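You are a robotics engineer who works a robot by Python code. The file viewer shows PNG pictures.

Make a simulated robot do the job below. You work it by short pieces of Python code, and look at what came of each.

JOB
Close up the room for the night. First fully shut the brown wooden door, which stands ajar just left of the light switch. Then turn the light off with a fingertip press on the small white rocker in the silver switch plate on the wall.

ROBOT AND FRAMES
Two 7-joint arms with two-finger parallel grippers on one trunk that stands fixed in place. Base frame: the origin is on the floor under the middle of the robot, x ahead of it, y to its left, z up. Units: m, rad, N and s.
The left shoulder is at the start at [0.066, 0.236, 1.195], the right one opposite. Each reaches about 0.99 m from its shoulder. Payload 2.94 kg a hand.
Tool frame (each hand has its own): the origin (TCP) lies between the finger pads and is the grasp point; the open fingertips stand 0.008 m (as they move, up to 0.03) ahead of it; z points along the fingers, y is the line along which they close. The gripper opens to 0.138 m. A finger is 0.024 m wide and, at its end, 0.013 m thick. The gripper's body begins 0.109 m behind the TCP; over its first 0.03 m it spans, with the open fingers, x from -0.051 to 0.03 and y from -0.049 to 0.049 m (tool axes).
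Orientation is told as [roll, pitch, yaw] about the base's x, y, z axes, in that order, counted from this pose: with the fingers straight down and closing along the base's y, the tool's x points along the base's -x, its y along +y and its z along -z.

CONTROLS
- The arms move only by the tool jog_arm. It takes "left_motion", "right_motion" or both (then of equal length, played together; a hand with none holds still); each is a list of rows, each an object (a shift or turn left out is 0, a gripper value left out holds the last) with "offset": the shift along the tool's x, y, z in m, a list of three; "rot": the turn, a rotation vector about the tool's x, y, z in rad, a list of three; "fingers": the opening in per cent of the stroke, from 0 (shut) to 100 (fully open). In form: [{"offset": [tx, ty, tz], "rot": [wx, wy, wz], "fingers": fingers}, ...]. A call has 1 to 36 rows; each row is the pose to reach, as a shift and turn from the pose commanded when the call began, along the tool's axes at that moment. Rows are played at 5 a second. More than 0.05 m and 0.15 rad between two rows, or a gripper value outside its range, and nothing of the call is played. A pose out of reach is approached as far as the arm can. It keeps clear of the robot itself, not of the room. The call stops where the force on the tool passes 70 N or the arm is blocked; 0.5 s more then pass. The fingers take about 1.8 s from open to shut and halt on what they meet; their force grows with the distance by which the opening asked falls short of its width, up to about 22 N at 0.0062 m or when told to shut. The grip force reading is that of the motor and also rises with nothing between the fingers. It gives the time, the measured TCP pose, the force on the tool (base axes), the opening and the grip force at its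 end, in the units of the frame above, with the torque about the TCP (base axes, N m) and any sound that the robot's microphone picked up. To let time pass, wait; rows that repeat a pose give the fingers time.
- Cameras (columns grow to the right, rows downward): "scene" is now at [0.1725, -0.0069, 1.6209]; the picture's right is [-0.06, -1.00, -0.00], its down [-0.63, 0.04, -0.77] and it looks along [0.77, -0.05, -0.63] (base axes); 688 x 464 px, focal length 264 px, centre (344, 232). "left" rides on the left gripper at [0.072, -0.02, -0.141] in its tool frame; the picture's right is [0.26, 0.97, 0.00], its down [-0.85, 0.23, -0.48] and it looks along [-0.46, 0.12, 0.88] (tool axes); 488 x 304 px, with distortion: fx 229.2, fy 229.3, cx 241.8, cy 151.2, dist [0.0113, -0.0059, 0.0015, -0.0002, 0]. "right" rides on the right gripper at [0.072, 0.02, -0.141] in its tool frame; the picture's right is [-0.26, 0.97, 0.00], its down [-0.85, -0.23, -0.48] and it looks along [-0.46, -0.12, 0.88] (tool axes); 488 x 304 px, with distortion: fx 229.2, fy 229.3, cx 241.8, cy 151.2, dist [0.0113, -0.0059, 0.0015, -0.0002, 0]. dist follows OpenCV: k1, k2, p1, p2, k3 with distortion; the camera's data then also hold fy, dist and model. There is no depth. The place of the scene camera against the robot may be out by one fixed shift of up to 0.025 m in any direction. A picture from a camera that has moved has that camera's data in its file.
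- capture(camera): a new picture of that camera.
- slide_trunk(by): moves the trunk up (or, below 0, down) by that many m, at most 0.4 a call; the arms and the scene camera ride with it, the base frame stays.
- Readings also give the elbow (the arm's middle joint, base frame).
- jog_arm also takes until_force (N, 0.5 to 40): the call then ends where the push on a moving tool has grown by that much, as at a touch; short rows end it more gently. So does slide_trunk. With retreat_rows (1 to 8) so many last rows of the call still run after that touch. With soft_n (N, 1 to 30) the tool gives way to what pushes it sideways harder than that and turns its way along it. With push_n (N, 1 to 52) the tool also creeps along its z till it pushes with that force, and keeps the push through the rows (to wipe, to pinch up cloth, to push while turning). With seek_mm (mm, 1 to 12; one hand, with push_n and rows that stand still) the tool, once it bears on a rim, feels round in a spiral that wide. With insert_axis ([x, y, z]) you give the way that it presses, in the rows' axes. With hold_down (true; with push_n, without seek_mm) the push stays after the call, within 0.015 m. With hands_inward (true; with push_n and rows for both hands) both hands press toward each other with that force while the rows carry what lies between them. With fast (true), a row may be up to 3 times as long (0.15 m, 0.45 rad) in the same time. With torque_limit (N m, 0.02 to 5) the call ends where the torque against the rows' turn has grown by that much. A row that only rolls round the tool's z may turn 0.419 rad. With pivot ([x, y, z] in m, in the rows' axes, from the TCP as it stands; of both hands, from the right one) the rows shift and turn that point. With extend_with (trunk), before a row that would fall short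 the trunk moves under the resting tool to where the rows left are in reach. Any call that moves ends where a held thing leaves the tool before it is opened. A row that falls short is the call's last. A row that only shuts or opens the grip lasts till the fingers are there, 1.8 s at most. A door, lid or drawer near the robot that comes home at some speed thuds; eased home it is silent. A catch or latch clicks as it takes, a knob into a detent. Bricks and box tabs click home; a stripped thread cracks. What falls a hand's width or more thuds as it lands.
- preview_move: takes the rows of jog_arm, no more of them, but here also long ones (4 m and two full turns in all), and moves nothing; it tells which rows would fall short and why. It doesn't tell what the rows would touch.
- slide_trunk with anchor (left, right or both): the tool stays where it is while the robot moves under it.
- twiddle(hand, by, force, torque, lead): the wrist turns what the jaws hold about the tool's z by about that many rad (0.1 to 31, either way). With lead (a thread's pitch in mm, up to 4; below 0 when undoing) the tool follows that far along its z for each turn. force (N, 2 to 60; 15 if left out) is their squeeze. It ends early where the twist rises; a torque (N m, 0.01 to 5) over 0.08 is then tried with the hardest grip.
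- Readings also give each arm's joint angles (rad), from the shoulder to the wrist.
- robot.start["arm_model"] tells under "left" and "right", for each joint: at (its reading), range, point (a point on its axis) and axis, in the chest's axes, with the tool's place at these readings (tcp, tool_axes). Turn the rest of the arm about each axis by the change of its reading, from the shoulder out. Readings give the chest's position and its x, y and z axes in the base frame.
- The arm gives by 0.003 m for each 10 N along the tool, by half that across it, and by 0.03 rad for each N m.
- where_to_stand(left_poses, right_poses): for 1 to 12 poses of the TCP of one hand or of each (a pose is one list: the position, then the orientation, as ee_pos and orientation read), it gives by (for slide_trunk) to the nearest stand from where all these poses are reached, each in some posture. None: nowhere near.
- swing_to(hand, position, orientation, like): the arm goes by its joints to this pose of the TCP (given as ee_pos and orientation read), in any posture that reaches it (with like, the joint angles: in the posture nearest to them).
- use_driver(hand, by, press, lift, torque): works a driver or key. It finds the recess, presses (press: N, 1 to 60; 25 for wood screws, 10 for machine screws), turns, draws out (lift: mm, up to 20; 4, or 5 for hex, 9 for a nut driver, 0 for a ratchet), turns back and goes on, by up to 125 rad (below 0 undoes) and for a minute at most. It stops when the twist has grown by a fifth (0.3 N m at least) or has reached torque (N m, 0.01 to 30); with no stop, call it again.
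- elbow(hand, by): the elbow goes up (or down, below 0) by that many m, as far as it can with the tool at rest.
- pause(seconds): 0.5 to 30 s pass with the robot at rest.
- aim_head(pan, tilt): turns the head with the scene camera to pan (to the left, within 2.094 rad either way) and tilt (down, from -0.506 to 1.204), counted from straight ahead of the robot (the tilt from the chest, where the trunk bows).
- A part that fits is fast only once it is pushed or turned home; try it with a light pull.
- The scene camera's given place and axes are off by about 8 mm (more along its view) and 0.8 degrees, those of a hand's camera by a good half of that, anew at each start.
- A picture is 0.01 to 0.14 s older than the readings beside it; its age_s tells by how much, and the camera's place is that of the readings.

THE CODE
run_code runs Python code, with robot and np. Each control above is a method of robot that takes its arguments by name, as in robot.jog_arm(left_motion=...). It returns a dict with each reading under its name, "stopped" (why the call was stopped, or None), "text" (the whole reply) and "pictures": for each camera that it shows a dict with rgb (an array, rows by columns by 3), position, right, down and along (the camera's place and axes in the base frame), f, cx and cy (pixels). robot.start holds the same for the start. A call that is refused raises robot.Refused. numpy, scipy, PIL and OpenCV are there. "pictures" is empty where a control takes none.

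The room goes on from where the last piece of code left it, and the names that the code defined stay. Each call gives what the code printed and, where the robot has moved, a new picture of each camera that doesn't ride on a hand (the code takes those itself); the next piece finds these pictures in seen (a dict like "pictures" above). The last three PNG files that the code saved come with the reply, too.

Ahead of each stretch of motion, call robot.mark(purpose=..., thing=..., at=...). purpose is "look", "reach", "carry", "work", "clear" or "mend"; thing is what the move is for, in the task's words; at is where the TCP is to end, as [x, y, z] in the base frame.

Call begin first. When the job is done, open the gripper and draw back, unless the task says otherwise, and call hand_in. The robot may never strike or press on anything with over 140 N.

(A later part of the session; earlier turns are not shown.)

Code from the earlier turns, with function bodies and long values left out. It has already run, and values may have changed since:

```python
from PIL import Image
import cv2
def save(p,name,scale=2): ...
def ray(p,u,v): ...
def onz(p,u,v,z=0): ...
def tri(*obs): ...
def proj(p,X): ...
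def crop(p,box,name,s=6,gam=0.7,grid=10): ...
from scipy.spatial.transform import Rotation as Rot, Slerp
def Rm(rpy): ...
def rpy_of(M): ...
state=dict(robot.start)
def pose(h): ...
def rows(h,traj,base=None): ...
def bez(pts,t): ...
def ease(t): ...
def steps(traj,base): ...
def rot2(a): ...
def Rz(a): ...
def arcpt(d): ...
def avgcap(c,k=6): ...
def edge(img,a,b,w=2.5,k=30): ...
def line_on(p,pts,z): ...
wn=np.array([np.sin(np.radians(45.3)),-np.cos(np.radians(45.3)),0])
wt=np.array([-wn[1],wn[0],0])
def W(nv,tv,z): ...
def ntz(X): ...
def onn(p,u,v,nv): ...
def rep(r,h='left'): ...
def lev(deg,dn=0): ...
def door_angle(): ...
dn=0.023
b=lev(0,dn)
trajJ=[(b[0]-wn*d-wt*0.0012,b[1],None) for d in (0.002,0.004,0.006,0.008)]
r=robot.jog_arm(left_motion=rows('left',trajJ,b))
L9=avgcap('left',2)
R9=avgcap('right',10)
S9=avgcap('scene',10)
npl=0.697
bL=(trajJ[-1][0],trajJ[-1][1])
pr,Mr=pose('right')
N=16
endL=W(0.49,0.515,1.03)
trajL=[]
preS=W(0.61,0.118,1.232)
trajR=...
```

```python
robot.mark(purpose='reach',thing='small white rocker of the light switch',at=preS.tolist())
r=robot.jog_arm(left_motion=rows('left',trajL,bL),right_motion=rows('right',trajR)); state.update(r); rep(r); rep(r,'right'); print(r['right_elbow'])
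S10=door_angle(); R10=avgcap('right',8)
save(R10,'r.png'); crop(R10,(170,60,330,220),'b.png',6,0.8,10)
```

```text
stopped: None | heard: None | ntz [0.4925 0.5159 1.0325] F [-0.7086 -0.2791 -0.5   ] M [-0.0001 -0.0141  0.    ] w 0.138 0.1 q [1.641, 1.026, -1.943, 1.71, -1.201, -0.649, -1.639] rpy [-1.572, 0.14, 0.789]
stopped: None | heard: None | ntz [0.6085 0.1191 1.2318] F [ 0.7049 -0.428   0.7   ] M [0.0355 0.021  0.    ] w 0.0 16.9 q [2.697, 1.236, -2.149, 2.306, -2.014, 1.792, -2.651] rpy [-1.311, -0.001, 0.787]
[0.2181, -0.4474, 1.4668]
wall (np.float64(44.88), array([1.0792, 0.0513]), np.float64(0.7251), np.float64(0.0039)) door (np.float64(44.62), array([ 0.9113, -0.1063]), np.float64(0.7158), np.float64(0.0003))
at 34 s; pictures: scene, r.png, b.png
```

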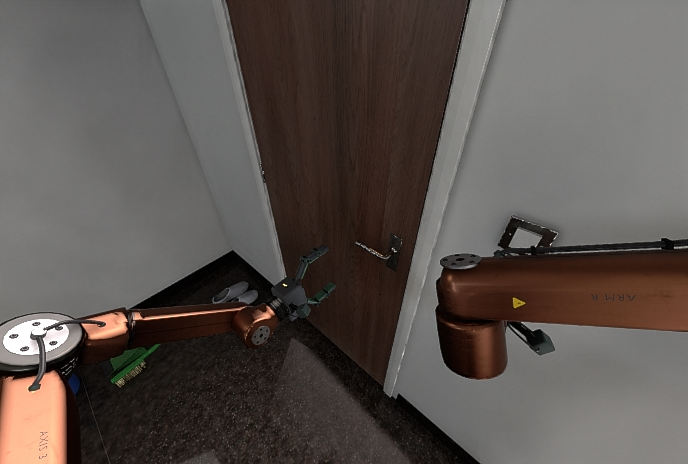

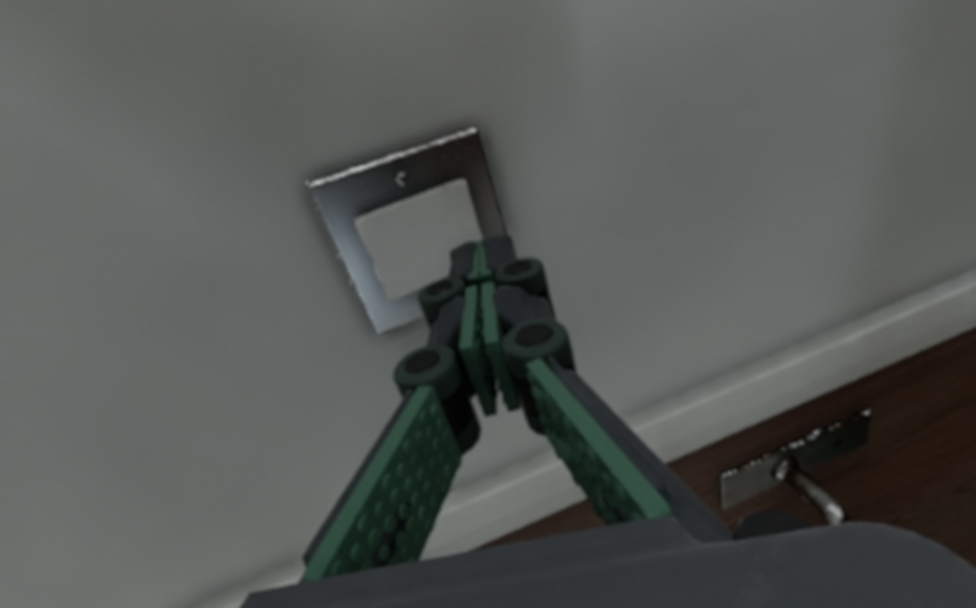

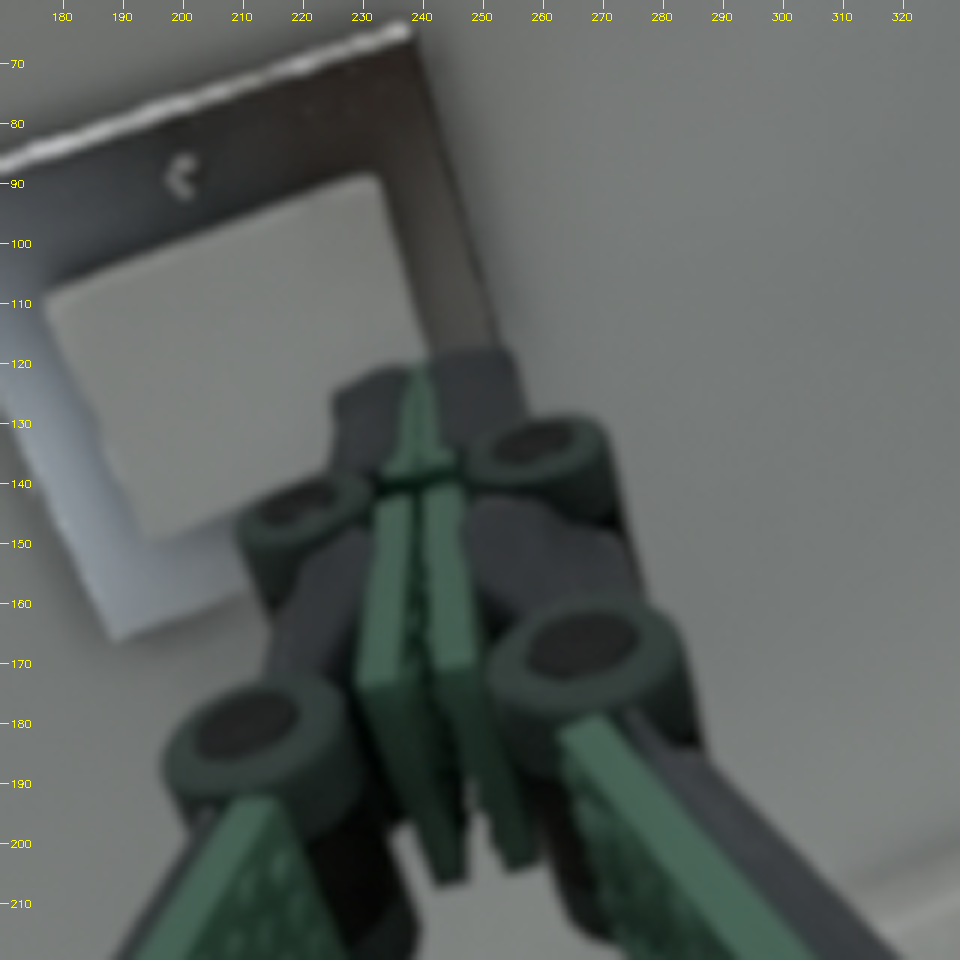

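```python
R10=avgcap('right',24)
def crop2(p,box,name,lo,hi,s=10):
    q=dict(p); g=p['fl'].mean(2); q['rgb']=np.repeat((np.clip((g-lo)/(hi-lo),0,1)*255).astype(np.uint8)[...,None],3,2); crop(q,box,name,s,1,5)
v=R10['fl'].mean(2)[120,205]; print(v)
crop2(R10,(145,55,260,175),'a.png',v-14,v+6,9); crop(R10,(145,55,260,175),'b.png',9,0.9,5)
v=R9['fl'].mean(2)[170,190]; crop2(R9,(160,145,220,205),'c.png',v-50,v+6,14)
for nme,a,b in [('plBR',(171,151),(238.5,63.5)),('plTL',(209,200),(189,166.5)),('scR',(169.5,165),(200.5,89)),('botR',(180.3,156.8),(233,90))]:
    X,e=tri((R9,*a),(R10,*b)); print(nme,ntz(X),e)
pr2,Mr2=pose('right'); print(proj(R10,pr2+Mr2@[0.012,0,0.029]), ntz(R10['position']))
```

```text
102.44444444444446
plBR [0.6949 0.0753 1.1999] [0.0009, 0.0009]
plTL [0.6933 0.1589 1.2817] [0.0008, 0.0008]
scR [0.6922 0.0851 1.2424] [0.0, 0.0]
botR [0.6888 0.0948 1.2134] [0.0003, 0.0003]
[238.4633 120.0821] [0.4678 0.0466 1.2494]
at 34 s; pictures: a.png, b.png, c.png
```

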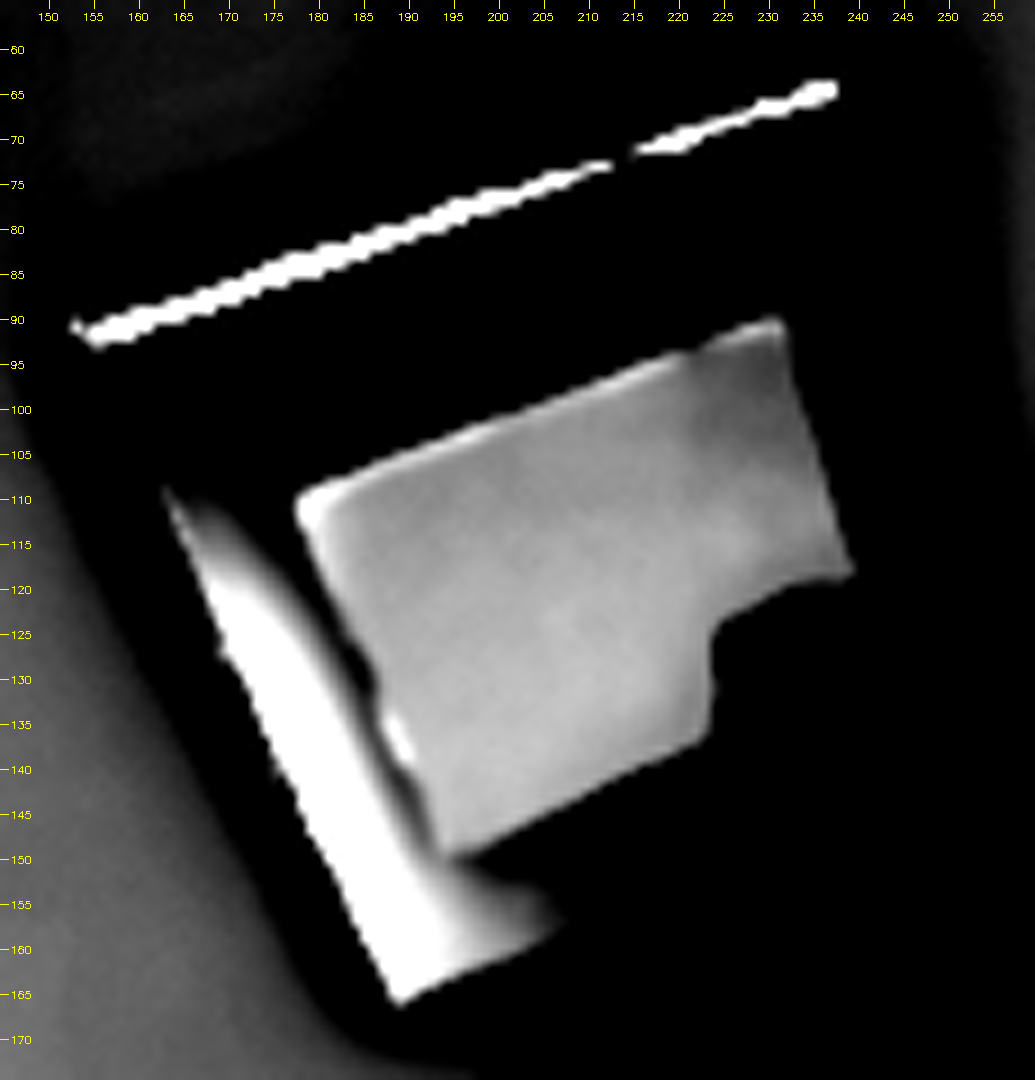

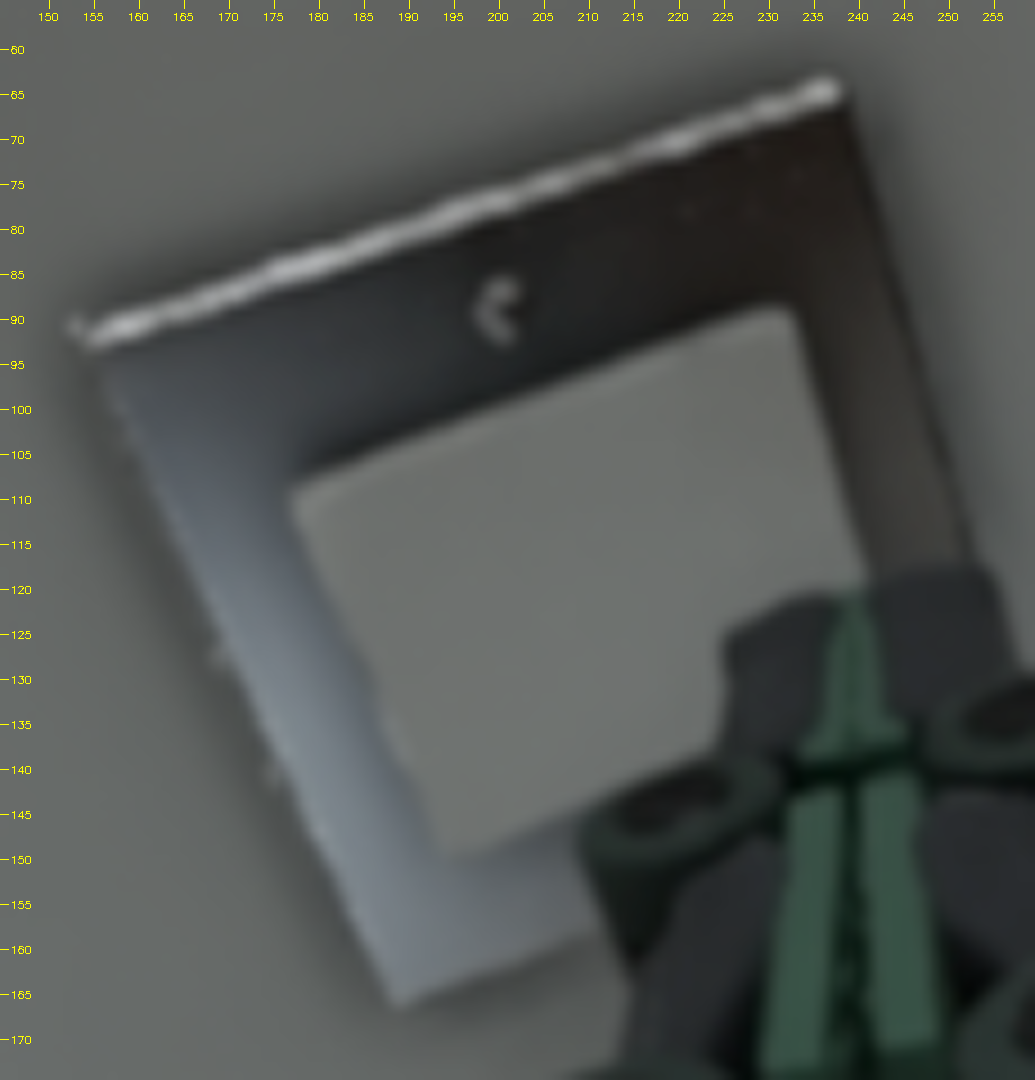

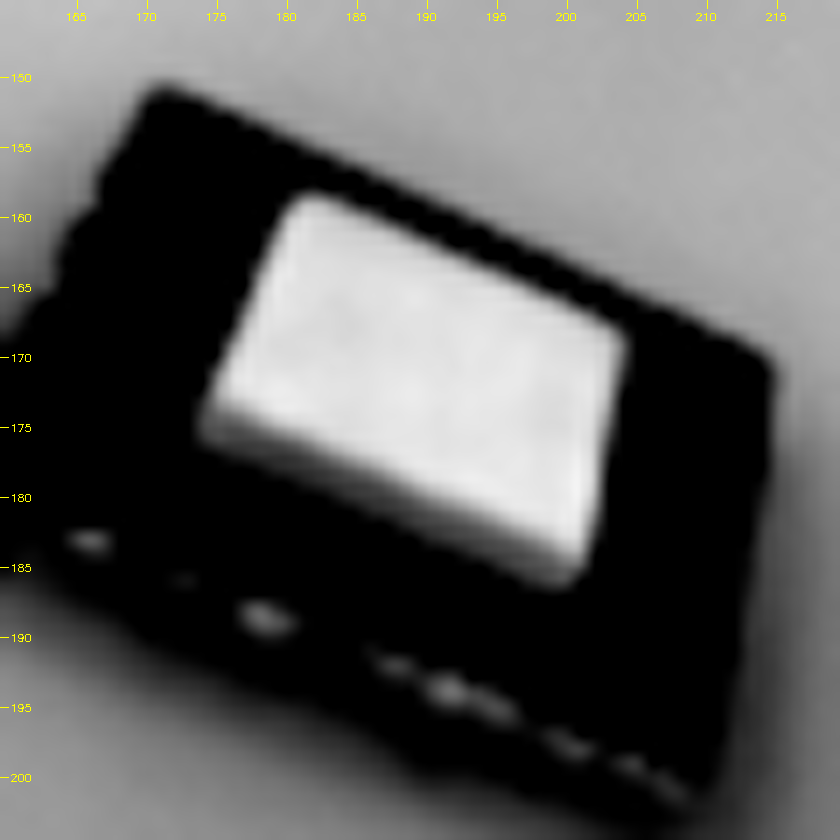

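```python
npl=0.694
def fit(p,img,a,b,w=2.0):
    X=np.array([ntz(onn(p,*q,npl)) for q in edge(img,a,b,w=w,k=20)])[:,1:]; c=X.mean(0); d=np.linalg.svd(X-c)[2][0]
    if abs(d[1])>abs(d[0]): return 'vert t=%.4f at z=%.4f dt/dz=%.4f sd %.5f'%(c[0],c[1],d[0]/d[1],np.std((X-c)@[d[1],-d[0]]))
    return 'hor z=%.4f at t=%.4f dz/dt=%.4f sd %.5f'%(c[1],c[0],d[1]/d[0],np.std((X-c)@[d[1],-d[0]]))
g=R10['fl'].mean(2); ch=R10['fl'][...,0]
for nme,im,a,b in [('rock right',g,(182,106.5),(226,89.5)),('rock left',ch,(197,149.3),(208,144.5)),('rock bottom',g,(233.5,93),(239.5,114)),('rock top',ch,(178,113),(183,124)),('plate left',g,(193,165),(207,159)),('plate bottom',g,(240.5,71),(252,112)),('plate top',g,(177,143),(186,161))]:
    print('R10',nme,fit(R10,im,a,b))
g=R9['fl'].mean(2)
for nme,a,b,w in [('rock right',(179,160),(175,170),2),('rock left',(204.7,171),(202.3,182),2),('rock bottom',(184,158),(202,166),1.5),('rock top front',(178,174.5),(198,183),1.3),('rock top back',(176,177),(197,186),1.3),('plate bottom',(174,152),(210,168),1.3),('plate left',(213.7,174),(210,196),2)]:
    print('R9',nme,fit(R9,g,a,b,w))
# rectified views
def rect(p,nv):
    ts=np.linspace(0.17,0.065,525); zs=np.linspace(1.295,1.19,525); T,Z=np.meshgrid(ts,zs)
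    X=wn*nv+T[...,None]*wt+Z[...,None]*np.array([0,0,1]); d=X.reshape(-1,3)-p['position']; c=np.c_[d@p['right'],d@p['down'],d@p['along']]
    K=np.array([[p['f'],0,p['cx']],[0,p['fy'],p['cy']],[0,0,1]]); uv=cv2.projectPoints(c,np.zeros(3),np.zeros(3),K,np.array(p['dist'],float))[0].reshape(525,525,2).astype(np.float32)
    return np.clip(cv2.remap(p['fl'].astype(np.float32),uv[...,0],uv[...,1],cv2.INTER_CUBIC)*1.8,0,255).astype(np.uint8)
Image.fromarray(np.hstack([rect(R9,npl),rect(R10,npl)])).save('a.png')
print(ntz(R9['position']))
```

```text
R10 rock right vert t=0.0946 at z=1.2419 dt/dz=0.0367 sd 0.00006
R10 rock left vert t=0.1423 at z=1.2607 dt/dz=0.0486 sd 0.00008
R10 rock bottom hor z=1.2130 at t=0.1102 dz/dt=0.0118 sd 0.00006
R10 rock top hor z=1.2707 at t=0.1060 dz/dt=-0.0398 sd 0.00008
R10 plate left vert t=0.1580 at z=1.2692 dt/dz=-0.0002 sd 0.00013
R10 plate bottom hor z=1.1999 at t=0.1022 dz/dt=-0.0250 sd 0.00007
R10 plate top hor z=1.2828 at t=0.1397 dz/dt=-0.0105 sd 0.00010
R9 rock right vert t=0.0954 at z=1.2314 dt/dz=0.0265 sd 0.00006
R9 rock left vert t=0.1429 at z=1.2305 dt/dz=0.0460 sd 0.00007
R9 rock bottom hor z=1.2056 at t=0.1181 dz/dt=-0.0099 sd 0.00010
R9 rock top front hor z=1.2537 at t=0.1197 dz/dt=-0.0211 sd 0.00014
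R9 rock top back hor z=1.2627 at t=0.1190 dz/dt=-0.0128 sd 0.00009
R9 plate bottom hor z=1.1998 at t=0.1155 dz/dt=-0.0170 sd 0.00061
R9 plate left vert t=0.1601 at z=1.2422 dt/dz=0.0127 sd 0.00013
[0.4709 0.0905 1.5502]
at 34 s; pictures: a.png
```

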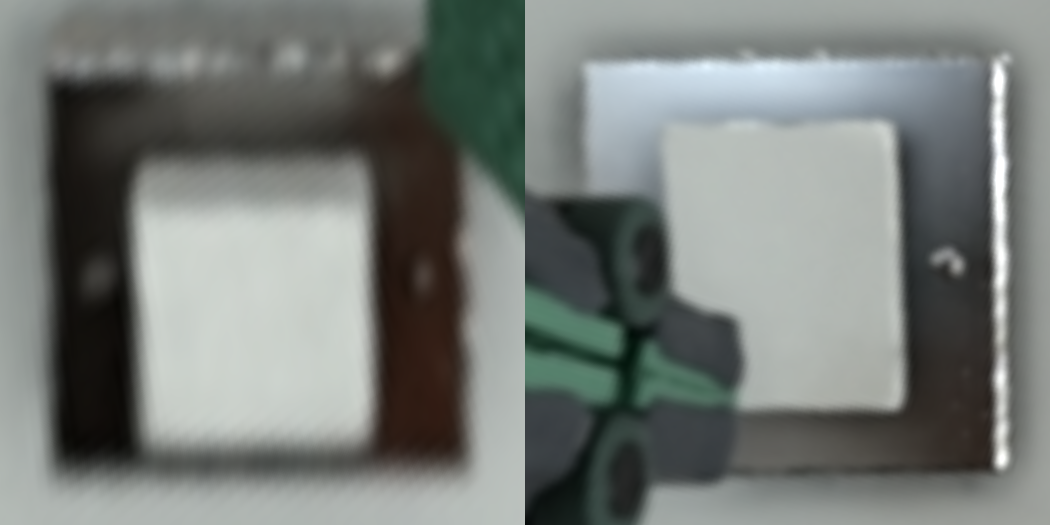

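```python
bR=pose('right')
pts=[bez([bR[0],W(0.618,0.1175,1.252),W(0.628,0.117,1.259),W(0.644,0.117,1.259)],i/9) for i in range(1,10)]+[W(x,0.117,1.259) for x in np.arange(0.647,0.6651,0.003)]
trajP=[(p,bR[1],None) for p in pts]
t=robot.preview_move(right_motion=rows('right',trajP,bR))['text']; print(t)
before=robot.capture(camera='scene')['pictures']['scene']['rgb'].mean()
if 'every row is in reach' in t:
    robot.mark(purpose='work',thing='small white rocker of the light switch',at=W(0.658,0.117,1.259).tolist())
    r=robot.jog_arm(right_motion=rows('right',trajP,bR),until_force=8); state.update(r); rep(r,'right')
    S11=avgcap('scene',2); R11=avgcap('right',6); print(before,S11['rgb'].mean()); save(R11,'r.png')
```

```text
every row is in reach
stopped: stopped in row 16 (right hand): the force on the tool changed by as much as was asked; the commanded pose now lies on the row's line, as far along as the tool got | heard: click | ntz [0.6577 0.1156 1.2589] F [-4.0397 -1.7466  1.1   ] M [-0.0073 -0.0353 -0.05  ] w 0.0 16.2 q [2.69, 1.36, -2.142, 2.201, -2.105, 1.738, -2.855] rpy [-1.31, -0.004, 0.784]
84.34861480052125 65.90268206194868
at 38 s; pictures: scene, r.png
```

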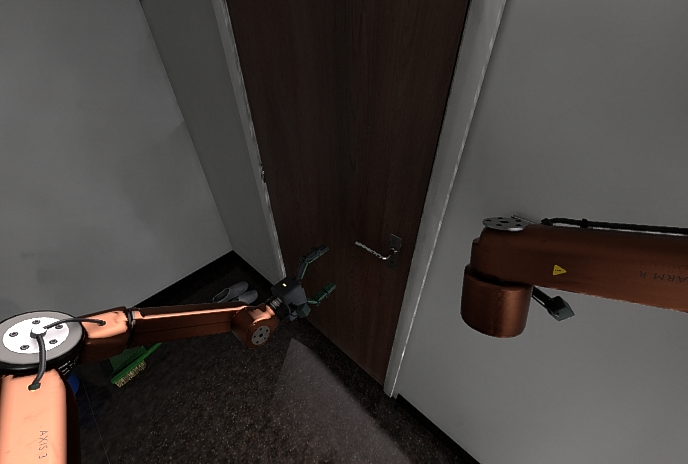

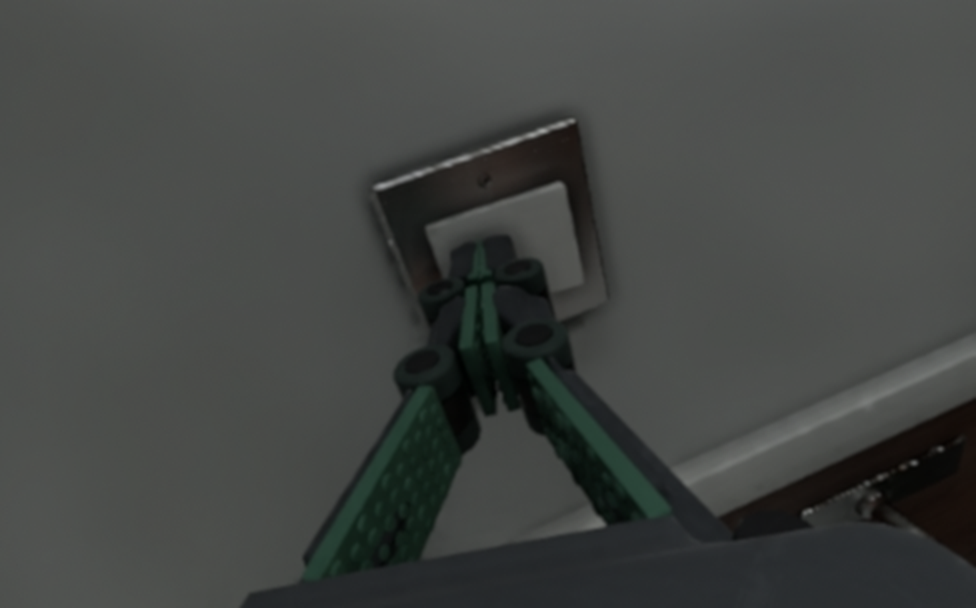

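```python
bR=pose('right'); endR=W(0.55,0.116,1.275); N=12
Me=Rm([0,-np.radians(58),-np.radians(44.7)])@Rz(np.radians(-90)); sl=Slerp([0,1],Rot.from_matrix([bR[1],Me]))
trajQ=[(bR[0]+(endR-bR[0])*ease(i/N),sl(ease(max(0,i-2)/(N-2))).as_matrix(),np.clip((i-3)*100/9,0,100)) for i in range(1,N+1)]
t=robot.preview_move(right_motion=rows('right',trajQ,bR))['text']; print(t)
if 'every row is in reach' in t:
    robot.mark(purpose='clear',thing='light switch',at=endR.tolist())
    r=robot.jog_arm(right_motion=rows('right',trajQ,bR)); state.update(r); rep(r,'right'); rep(r)
    S12=door_angle(); R12=avgcap('right',12); print(S12['rgb'].mean()); save(R12,'r.png')
    Image.fromarray(np.hstack([rect(R10,npl),rect(R12,npl)])).save('a.png'); crop(S12,(0,0,688,464),'s.png',2,0.6,100)
```

```text
every row is in reach
stopped: None | heard: None | ntz [0.5505 0.1166 1.2743] F [-0.7123 -0.9862  0.6   ] M [-0.0285 -0.0423  0.02  ] w 0.1377 0.1 q [2.777, 1.328, -1.962, 2.154, -1.649, 1.81, -2.902] rpy [-1.019, 0.001, 0.802]
stopped: None | heard: None | ntz [0.4923 0.5174 1.0317] F [-0.1392  0.425  -0.4   ] M [-0.0142 -0.0141  0.01  ] w 0.138 0.1 q [1.656, 1.025, -1.962, 1.71, -1.199, -0.658, -1.628] rpy [-1.57, 0.142, 0.786]
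wall (np.float64(44.86), array([1.0796, 0.051 ]), np.float64(0.7254), np.float64(0.0032)) door (np.float64(44.64), array([ 0.9116, -0.1062]), np.float64(0.7161), np.float64(0.0003))
64.77785017375034
at 41 s; pictures: scene, r.png, a.png, s.png
```

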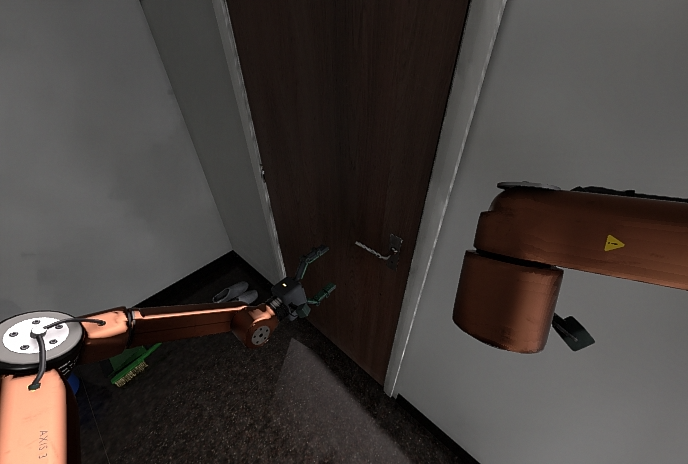

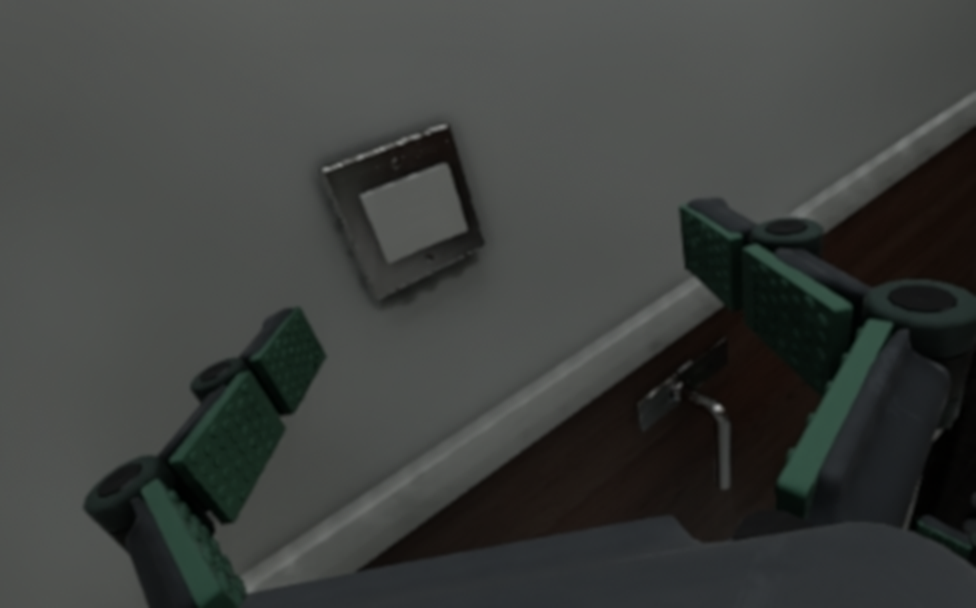

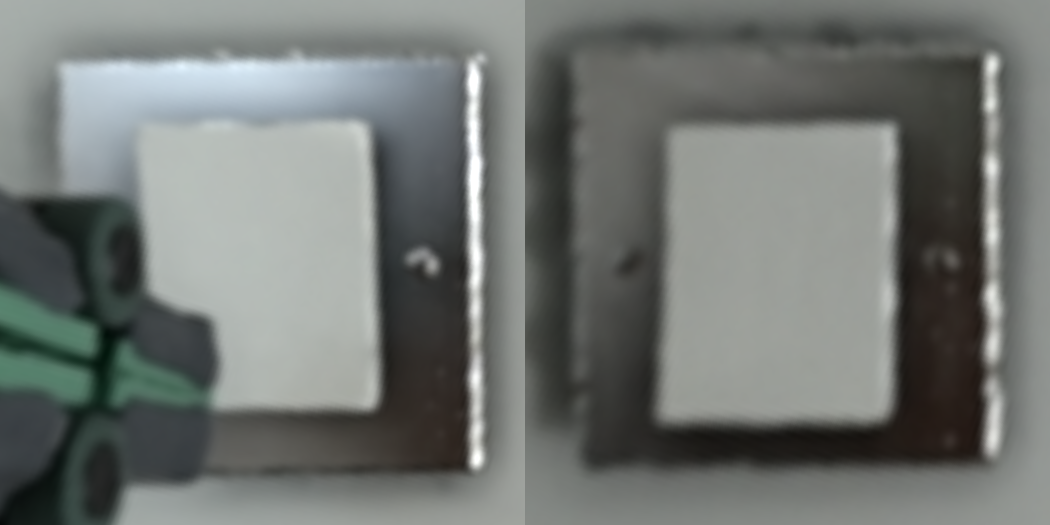

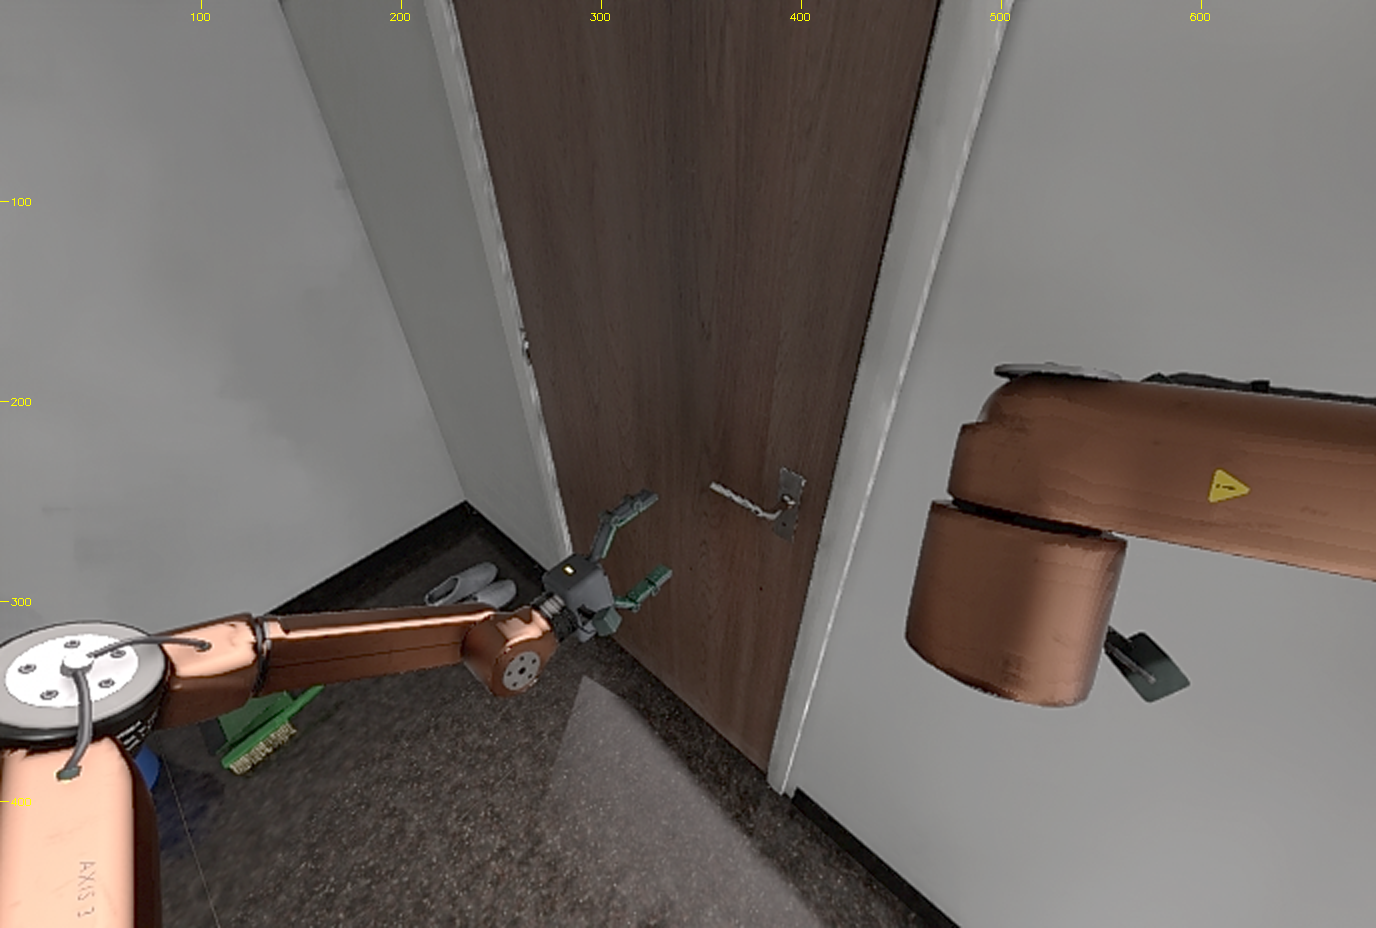

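Request:
hand_in()

```text
Handed in.
```

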